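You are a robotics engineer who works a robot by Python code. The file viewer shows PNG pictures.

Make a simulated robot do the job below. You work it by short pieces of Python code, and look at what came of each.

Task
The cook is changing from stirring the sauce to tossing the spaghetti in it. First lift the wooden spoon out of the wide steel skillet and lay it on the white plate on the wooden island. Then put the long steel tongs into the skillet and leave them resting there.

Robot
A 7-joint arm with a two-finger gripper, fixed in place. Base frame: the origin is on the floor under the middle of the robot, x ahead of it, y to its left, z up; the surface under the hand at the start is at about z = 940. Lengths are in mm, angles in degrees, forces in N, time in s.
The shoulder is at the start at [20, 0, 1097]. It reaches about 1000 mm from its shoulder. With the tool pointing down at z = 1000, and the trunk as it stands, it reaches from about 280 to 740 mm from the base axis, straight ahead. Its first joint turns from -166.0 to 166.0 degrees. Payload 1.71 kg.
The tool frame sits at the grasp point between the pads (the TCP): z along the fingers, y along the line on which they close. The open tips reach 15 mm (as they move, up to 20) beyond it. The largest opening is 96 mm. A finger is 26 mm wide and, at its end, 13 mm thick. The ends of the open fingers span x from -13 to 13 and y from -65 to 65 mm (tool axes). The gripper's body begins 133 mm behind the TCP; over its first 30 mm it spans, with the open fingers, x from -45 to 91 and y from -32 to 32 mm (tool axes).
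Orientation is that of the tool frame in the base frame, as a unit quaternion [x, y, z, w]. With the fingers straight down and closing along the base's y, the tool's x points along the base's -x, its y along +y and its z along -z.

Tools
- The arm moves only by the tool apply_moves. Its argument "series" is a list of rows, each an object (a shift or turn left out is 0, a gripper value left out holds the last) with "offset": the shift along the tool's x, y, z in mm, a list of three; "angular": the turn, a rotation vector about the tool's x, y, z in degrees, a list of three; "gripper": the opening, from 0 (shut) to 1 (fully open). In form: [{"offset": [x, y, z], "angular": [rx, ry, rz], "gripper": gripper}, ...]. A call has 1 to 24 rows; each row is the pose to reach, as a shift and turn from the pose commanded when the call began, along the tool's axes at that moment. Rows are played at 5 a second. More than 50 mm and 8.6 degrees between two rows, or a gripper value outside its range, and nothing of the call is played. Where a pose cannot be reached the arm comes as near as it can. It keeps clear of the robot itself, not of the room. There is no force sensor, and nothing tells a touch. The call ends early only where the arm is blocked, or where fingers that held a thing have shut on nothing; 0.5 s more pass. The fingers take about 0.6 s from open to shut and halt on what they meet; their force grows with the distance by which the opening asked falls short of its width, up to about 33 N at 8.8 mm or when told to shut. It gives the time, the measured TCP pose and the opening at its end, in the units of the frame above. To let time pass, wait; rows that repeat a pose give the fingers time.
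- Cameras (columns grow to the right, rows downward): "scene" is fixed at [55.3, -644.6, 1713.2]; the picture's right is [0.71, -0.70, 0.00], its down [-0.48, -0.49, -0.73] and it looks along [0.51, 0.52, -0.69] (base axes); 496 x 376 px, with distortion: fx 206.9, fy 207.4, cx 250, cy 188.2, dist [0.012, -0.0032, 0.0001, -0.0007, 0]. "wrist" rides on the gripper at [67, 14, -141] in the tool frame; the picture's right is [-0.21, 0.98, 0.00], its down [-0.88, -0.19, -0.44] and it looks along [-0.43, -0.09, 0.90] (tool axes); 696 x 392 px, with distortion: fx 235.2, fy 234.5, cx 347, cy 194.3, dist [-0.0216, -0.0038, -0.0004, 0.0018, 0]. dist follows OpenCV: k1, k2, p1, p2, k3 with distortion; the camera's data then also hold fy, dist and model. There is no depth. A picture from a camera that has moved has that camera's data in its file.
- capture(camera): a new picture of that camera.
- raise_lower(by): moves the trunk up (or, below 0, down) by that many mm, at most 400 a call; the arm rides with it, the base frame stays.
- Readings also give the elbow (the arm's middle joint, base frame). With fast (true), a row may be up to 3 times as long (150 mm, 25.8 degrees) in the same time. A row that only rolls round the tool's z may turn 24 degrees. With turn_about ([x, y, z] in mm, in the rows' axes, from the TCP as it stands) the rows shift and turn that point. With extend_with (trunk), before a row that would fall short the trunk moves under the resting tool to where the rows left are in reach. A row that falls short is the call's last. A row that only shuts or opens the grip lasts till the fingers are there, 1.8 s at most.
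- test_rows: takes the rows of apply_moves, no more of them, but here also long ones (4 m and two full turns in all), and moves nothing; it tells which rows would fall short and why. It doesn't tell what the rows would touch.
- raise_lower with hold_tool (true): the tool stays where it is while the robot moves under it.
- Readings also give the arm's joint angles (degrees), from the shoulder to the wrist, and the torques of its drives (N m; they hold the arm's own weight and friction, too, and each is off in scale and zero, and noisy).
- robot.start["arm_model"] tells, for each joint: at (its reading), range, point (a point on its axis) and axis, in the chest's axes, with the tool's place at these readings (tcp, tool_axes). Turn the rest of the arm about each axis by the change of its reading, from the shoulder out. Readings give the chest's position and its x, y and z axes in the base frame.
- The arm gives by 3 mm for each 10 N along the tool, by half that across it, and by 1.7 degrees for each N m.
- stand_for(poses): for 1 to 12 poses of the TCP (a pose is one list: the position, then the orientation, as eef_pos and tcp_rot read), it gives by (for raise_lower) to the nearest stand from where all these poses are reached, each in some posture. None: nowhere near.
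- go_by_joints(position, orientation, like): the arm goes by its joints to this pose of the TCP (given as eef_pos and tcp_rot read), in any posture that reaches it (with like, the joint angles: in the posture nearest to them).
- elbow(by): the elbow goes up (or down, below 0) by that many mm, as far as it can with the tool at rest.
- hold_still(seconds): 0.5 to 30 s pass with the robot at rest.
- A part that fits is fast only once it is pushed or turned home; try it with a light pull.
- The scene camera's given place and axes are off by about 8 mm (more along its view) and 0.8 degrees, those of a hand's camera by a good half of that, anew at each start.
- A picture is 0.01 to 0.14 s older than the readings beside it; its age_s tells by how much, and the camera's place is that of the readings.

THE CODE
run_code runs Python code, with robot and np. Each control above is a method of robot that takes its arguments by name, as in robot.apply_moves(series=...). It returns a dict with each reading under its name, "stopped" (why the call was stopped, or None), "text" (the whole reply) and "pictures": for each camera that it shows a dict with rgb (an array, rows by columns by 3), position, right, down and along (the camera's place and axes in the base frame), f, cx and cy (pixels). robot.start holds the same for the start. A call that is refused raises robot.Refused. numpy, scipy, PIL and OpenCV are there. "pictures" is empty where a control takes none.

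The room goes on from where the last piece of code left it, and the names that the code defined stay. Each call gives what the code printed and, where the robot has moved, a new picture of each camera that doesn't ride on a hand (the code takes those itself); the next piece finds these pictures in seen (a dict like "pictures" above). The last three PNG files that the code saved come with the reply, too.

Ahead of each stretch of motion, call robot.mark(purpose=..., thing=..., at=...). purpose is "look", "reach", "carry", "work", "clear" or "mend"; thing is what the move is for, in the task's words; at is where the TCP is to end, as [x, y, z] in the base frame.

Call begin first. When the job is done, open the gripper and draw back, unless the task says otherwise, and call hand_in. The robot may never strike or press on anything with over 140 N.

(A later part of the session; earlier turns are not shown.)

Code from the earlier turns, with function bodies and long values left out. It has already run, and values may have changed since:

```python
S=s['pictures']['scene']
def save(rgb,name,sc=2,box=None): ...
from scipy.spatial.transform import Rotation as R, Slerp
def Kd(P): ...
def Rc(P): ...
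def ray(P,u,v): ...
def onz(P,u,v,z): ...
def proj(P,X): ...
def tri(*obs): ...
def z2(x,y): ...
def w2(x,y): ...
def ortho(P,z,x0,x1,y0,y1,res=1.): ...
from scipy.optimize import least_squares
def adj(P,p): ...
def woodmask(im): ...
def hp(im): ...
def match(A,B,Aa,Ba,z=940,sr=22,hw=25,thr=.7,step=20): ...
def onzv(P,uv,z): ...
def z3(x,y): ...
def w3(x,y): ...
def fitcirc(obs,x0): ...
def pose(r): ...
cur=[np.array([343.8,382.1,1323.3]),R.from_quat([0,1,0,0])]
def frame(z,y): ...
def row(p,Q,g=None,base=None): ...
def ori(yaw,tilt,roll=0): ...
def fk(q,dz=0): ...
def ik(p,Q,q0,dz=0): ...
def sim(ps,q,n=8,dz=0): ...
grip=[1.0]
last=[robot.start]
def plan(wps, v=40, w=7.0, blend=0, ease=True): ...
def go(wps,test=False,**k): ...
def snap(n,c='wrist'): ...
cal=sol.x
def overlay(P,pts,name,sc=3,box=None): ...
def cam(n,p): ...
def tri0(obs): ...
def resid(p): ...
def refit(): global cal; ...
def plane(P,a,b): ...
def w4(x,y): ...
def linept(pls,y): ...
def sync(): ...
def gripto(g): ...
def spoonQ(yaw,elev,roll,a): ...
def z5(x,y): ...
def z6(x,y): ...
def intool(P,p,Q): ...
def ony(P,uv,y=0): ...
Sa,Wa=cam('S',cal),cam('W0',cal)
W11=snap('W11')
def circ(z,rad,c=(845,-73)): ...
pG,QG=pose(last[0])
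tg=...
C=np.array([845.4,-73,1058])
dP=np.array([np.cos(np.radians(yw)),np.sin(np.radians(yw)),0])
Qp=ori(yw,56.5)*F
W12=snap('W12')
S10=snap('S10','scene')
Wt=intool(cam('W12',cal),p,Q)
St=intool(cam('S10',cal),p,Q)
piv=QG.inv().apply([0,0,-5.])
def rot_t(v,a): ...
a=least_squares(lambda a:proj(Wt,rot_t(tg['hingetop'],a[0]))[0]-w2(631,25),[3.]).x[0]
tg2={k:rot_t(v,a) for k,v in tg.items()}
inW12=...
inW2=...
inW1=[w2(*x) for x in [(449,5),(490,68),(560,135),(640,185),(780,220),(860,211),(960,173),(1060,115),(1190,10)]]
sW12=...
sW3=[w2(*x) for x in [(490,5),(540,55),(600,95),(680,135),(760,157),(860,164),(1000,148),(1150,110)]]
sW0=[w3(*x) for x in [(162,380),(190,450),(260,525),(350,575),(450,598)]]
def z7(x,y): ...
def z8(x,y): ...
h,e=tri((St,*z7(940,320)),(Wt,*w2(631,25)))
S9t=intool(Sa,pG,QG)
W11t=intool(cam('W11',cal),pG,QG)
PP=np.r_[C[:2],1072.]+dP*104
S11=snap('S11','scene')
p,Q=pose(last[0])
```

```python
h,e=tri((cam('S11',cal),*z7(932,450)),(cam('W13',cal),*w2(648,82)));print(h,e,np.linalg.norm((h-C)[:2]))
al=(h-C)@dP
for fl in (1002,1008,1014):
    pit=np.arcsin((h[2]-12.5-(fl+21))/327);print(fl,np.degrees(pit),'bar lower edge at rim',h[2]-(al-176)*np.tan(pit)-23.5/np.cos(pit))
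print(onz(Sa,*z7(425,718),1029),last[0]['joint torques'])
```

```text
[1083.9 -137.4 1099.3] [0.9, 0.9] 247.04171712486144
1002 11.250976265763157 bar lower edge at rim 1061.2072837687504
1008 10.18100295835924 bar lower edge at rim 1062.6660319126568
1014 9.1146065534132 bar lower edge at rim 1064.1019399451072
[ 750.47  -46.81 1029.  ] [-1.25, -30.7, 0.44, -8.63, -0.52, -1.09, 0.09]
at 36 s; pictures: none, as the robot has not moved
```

```python
P3=PP+[0,0,-3]
robot.mark(purpose='clear',thing='long steel tongs',at=[float(x) for x in P3])
r=robot.apply_moves(series=[row(P3,Qp,g) for g in (0,.28,.45,.62,.8,1)]);cur[0]=P3;grip[0]=1;last[0]=r;print(r['text'])
W14=snap('W14');S12=snap('S12','scene');save(W14['rgb'],'w.png',2);save(S12['rgb'],'s.png',10,(220,95,330,195))
```

```text
t: 38.4
eef_pos: [945.1, -99.7, 1068.4]
tcp_rot: [0.875, -0.115, 0.466, 0.063]
grip_width: 95.9
joint angles: [10.7, 59.3, 19.2, 47.0, -55.9, 25.1, -133.4]
joint torques: [-0.84, -29.05, 0.36, -8.11, -0.3, -0.65, 0.15]
elbow: [382.0, -55.7, 1270.2]
joints allow a turn about the tool's z of: [360.0, -30.0]
trunk travel left (down, up): [-175.0, 210.0]
chest position: [17.7, -1.0, 1096.5]
chest axes: [[0.9999, 0.0, -0.0168], [0.0, 1.0, 0.0], [0.0168, 0.0, 0.9999]]
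at 38 s; pictures: scene, w.png, s.png
```

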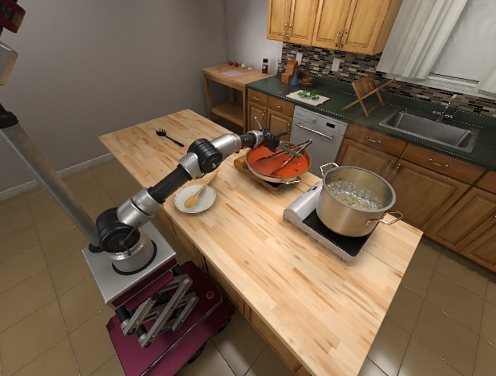

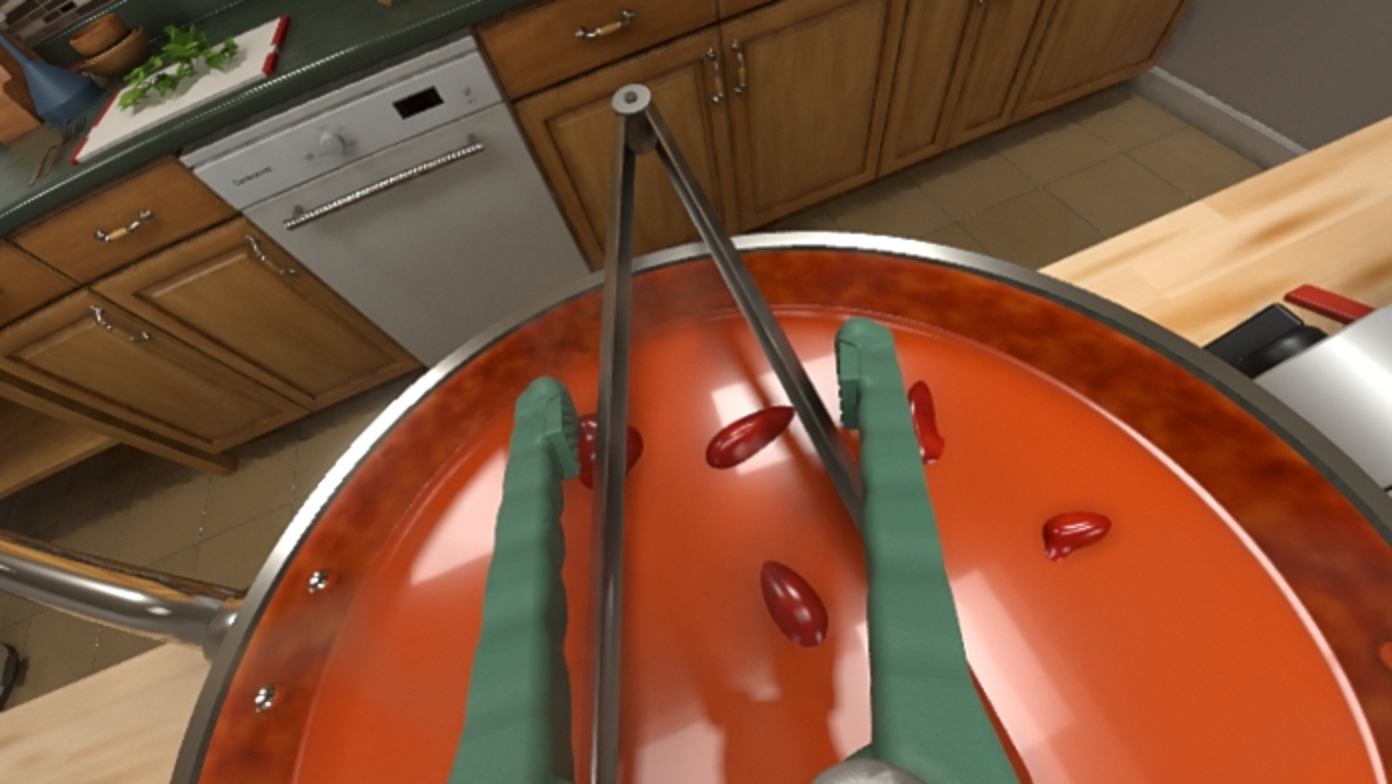

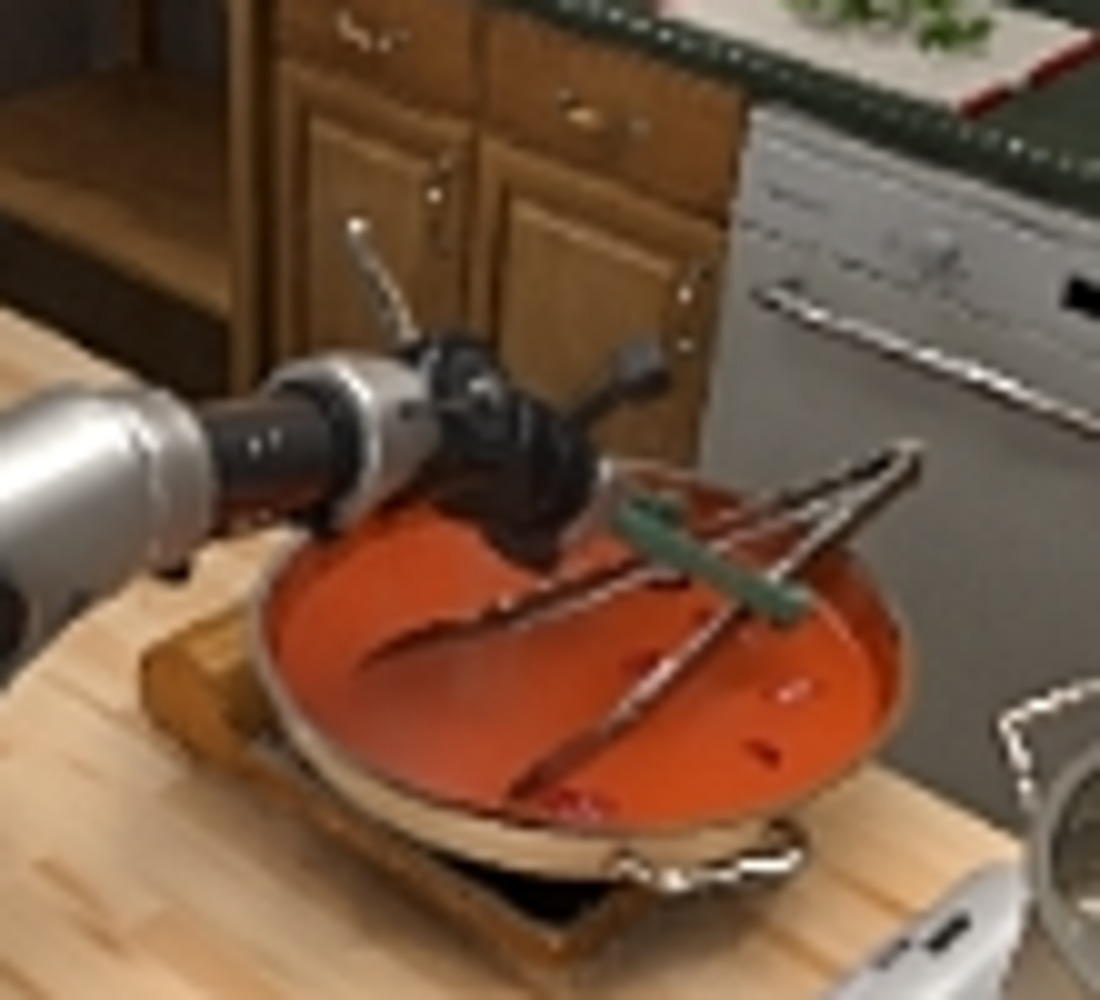

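```python
endP=np.array([760,-50,1250.])
robot.mark(purpose='clear',thing='long steel tongs',at=[float(x) for x in endP])
r=go([(P3+Qp.apply([0,2.5,0])-dP*7+[0,0,48],Qp),(endP,Qp)],v=36,blend=.4)
W15=snap('W15');S13=snap('S13','scene');save(W15['rgb'],'w.png',2);save(S13['rgb'],'s.png',7,(140,100,340,230))
dd=np.abs(S13['rgb'].astype(int)-S['rgb'].astype(int)).clip(0,85)*3;save(dd,'d.png',2)
```

```text
10 rows None t 40.8 [ 759.5  -50.2 1249.6] err [-0.5 -0.2 -0.4] [-0.11  0.18  0.19] w 95.9 [15.3, 21.2, 21.9, 86.6, -55.0, 26.0, -123.4] elbow [196.4, -35.2, 1456.9] [17.6, -1.0, 1096.5]
at 41 s; pictures: scene, w.png, s.png, d.png
```

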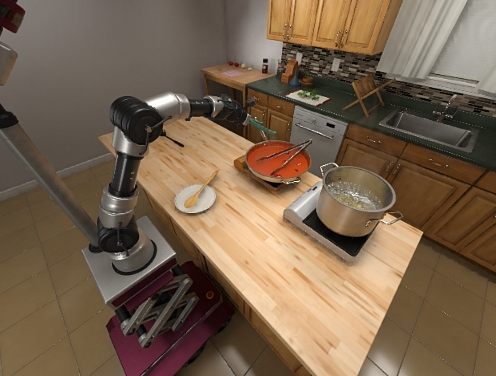

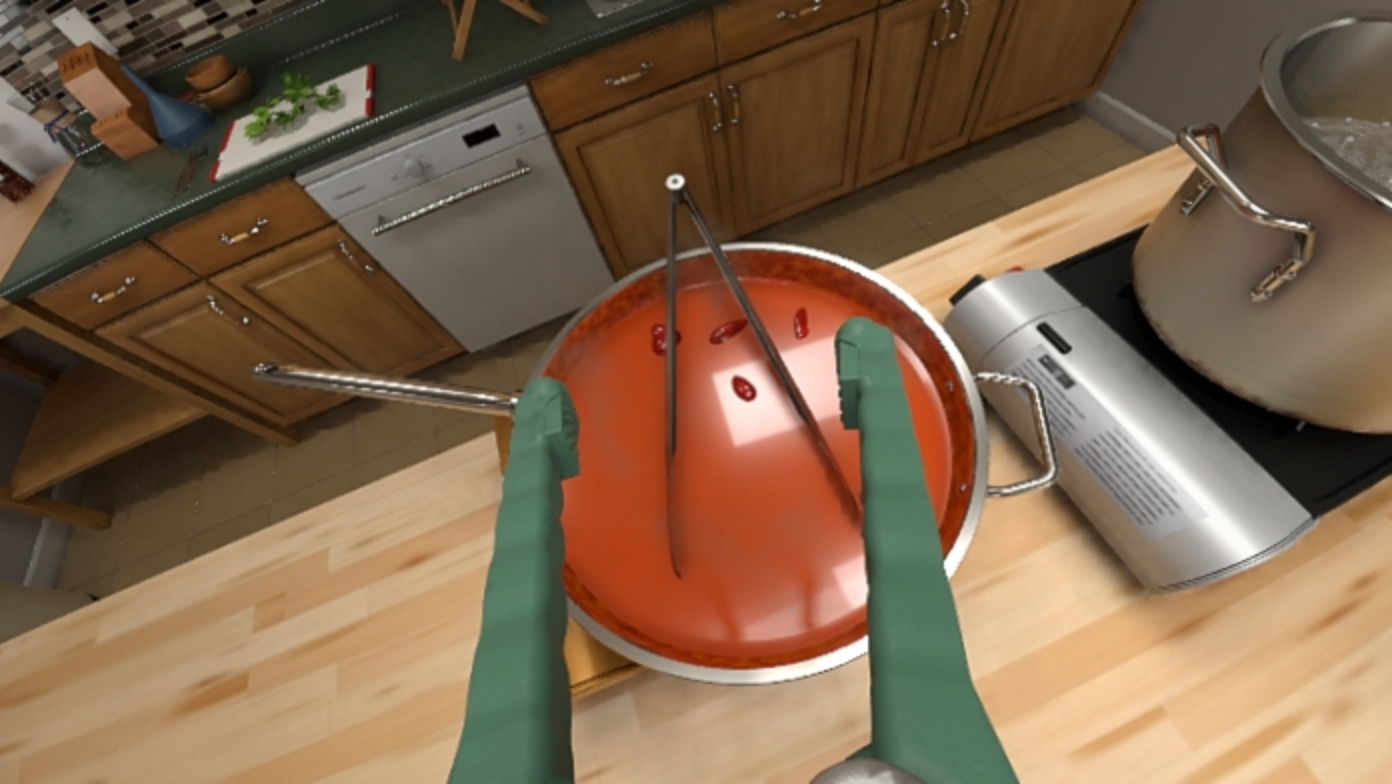

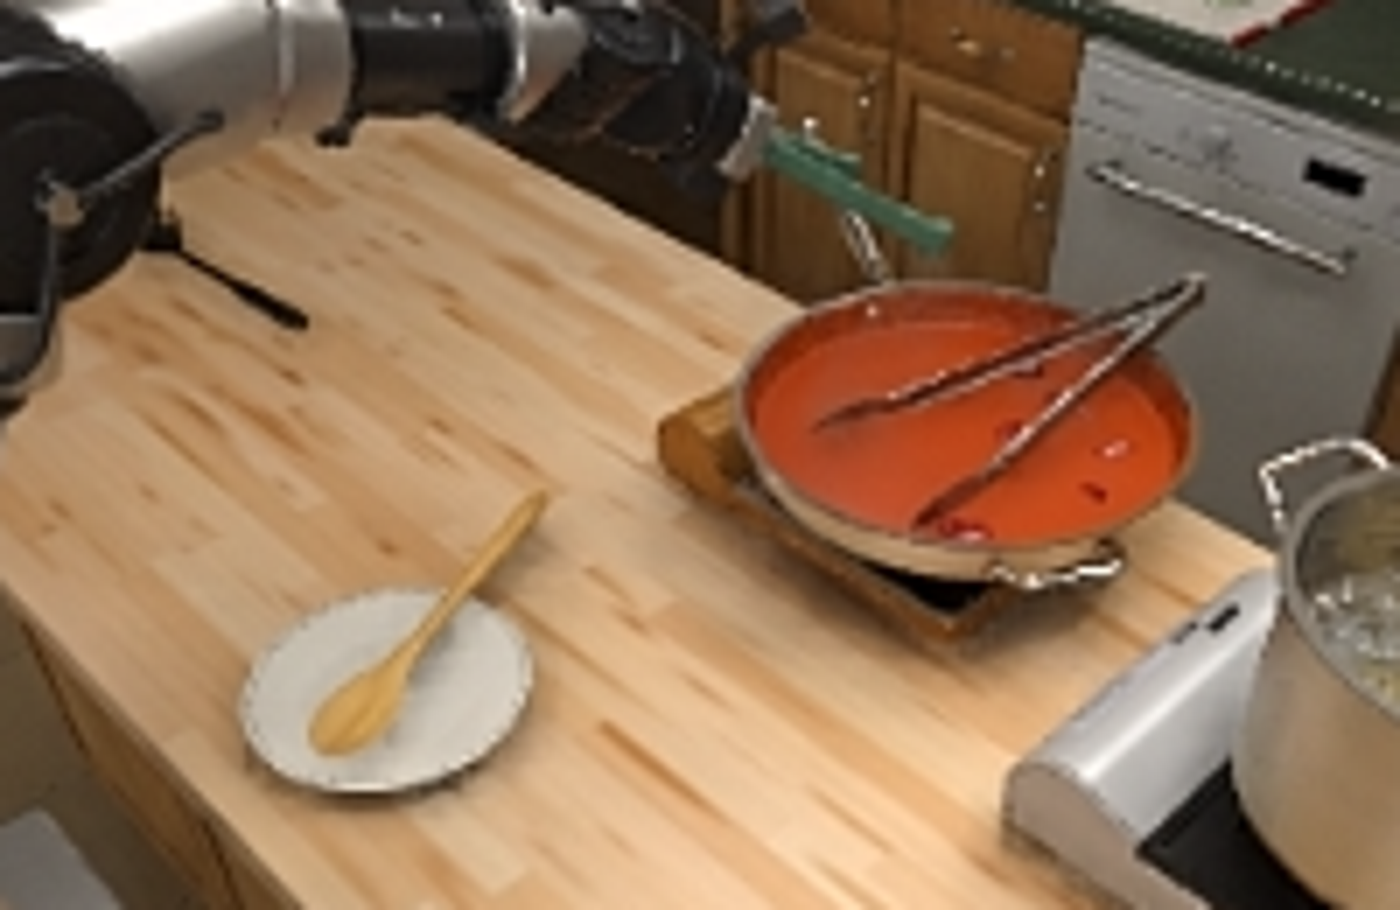

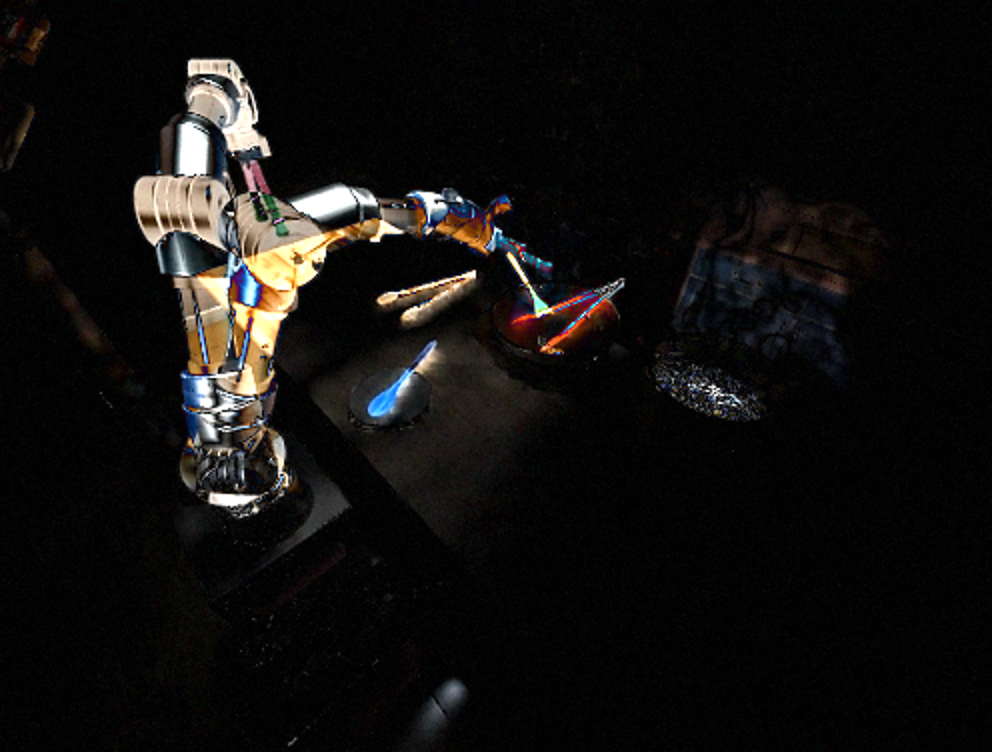

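Request:
hand_in()

```text
Handed in.
```

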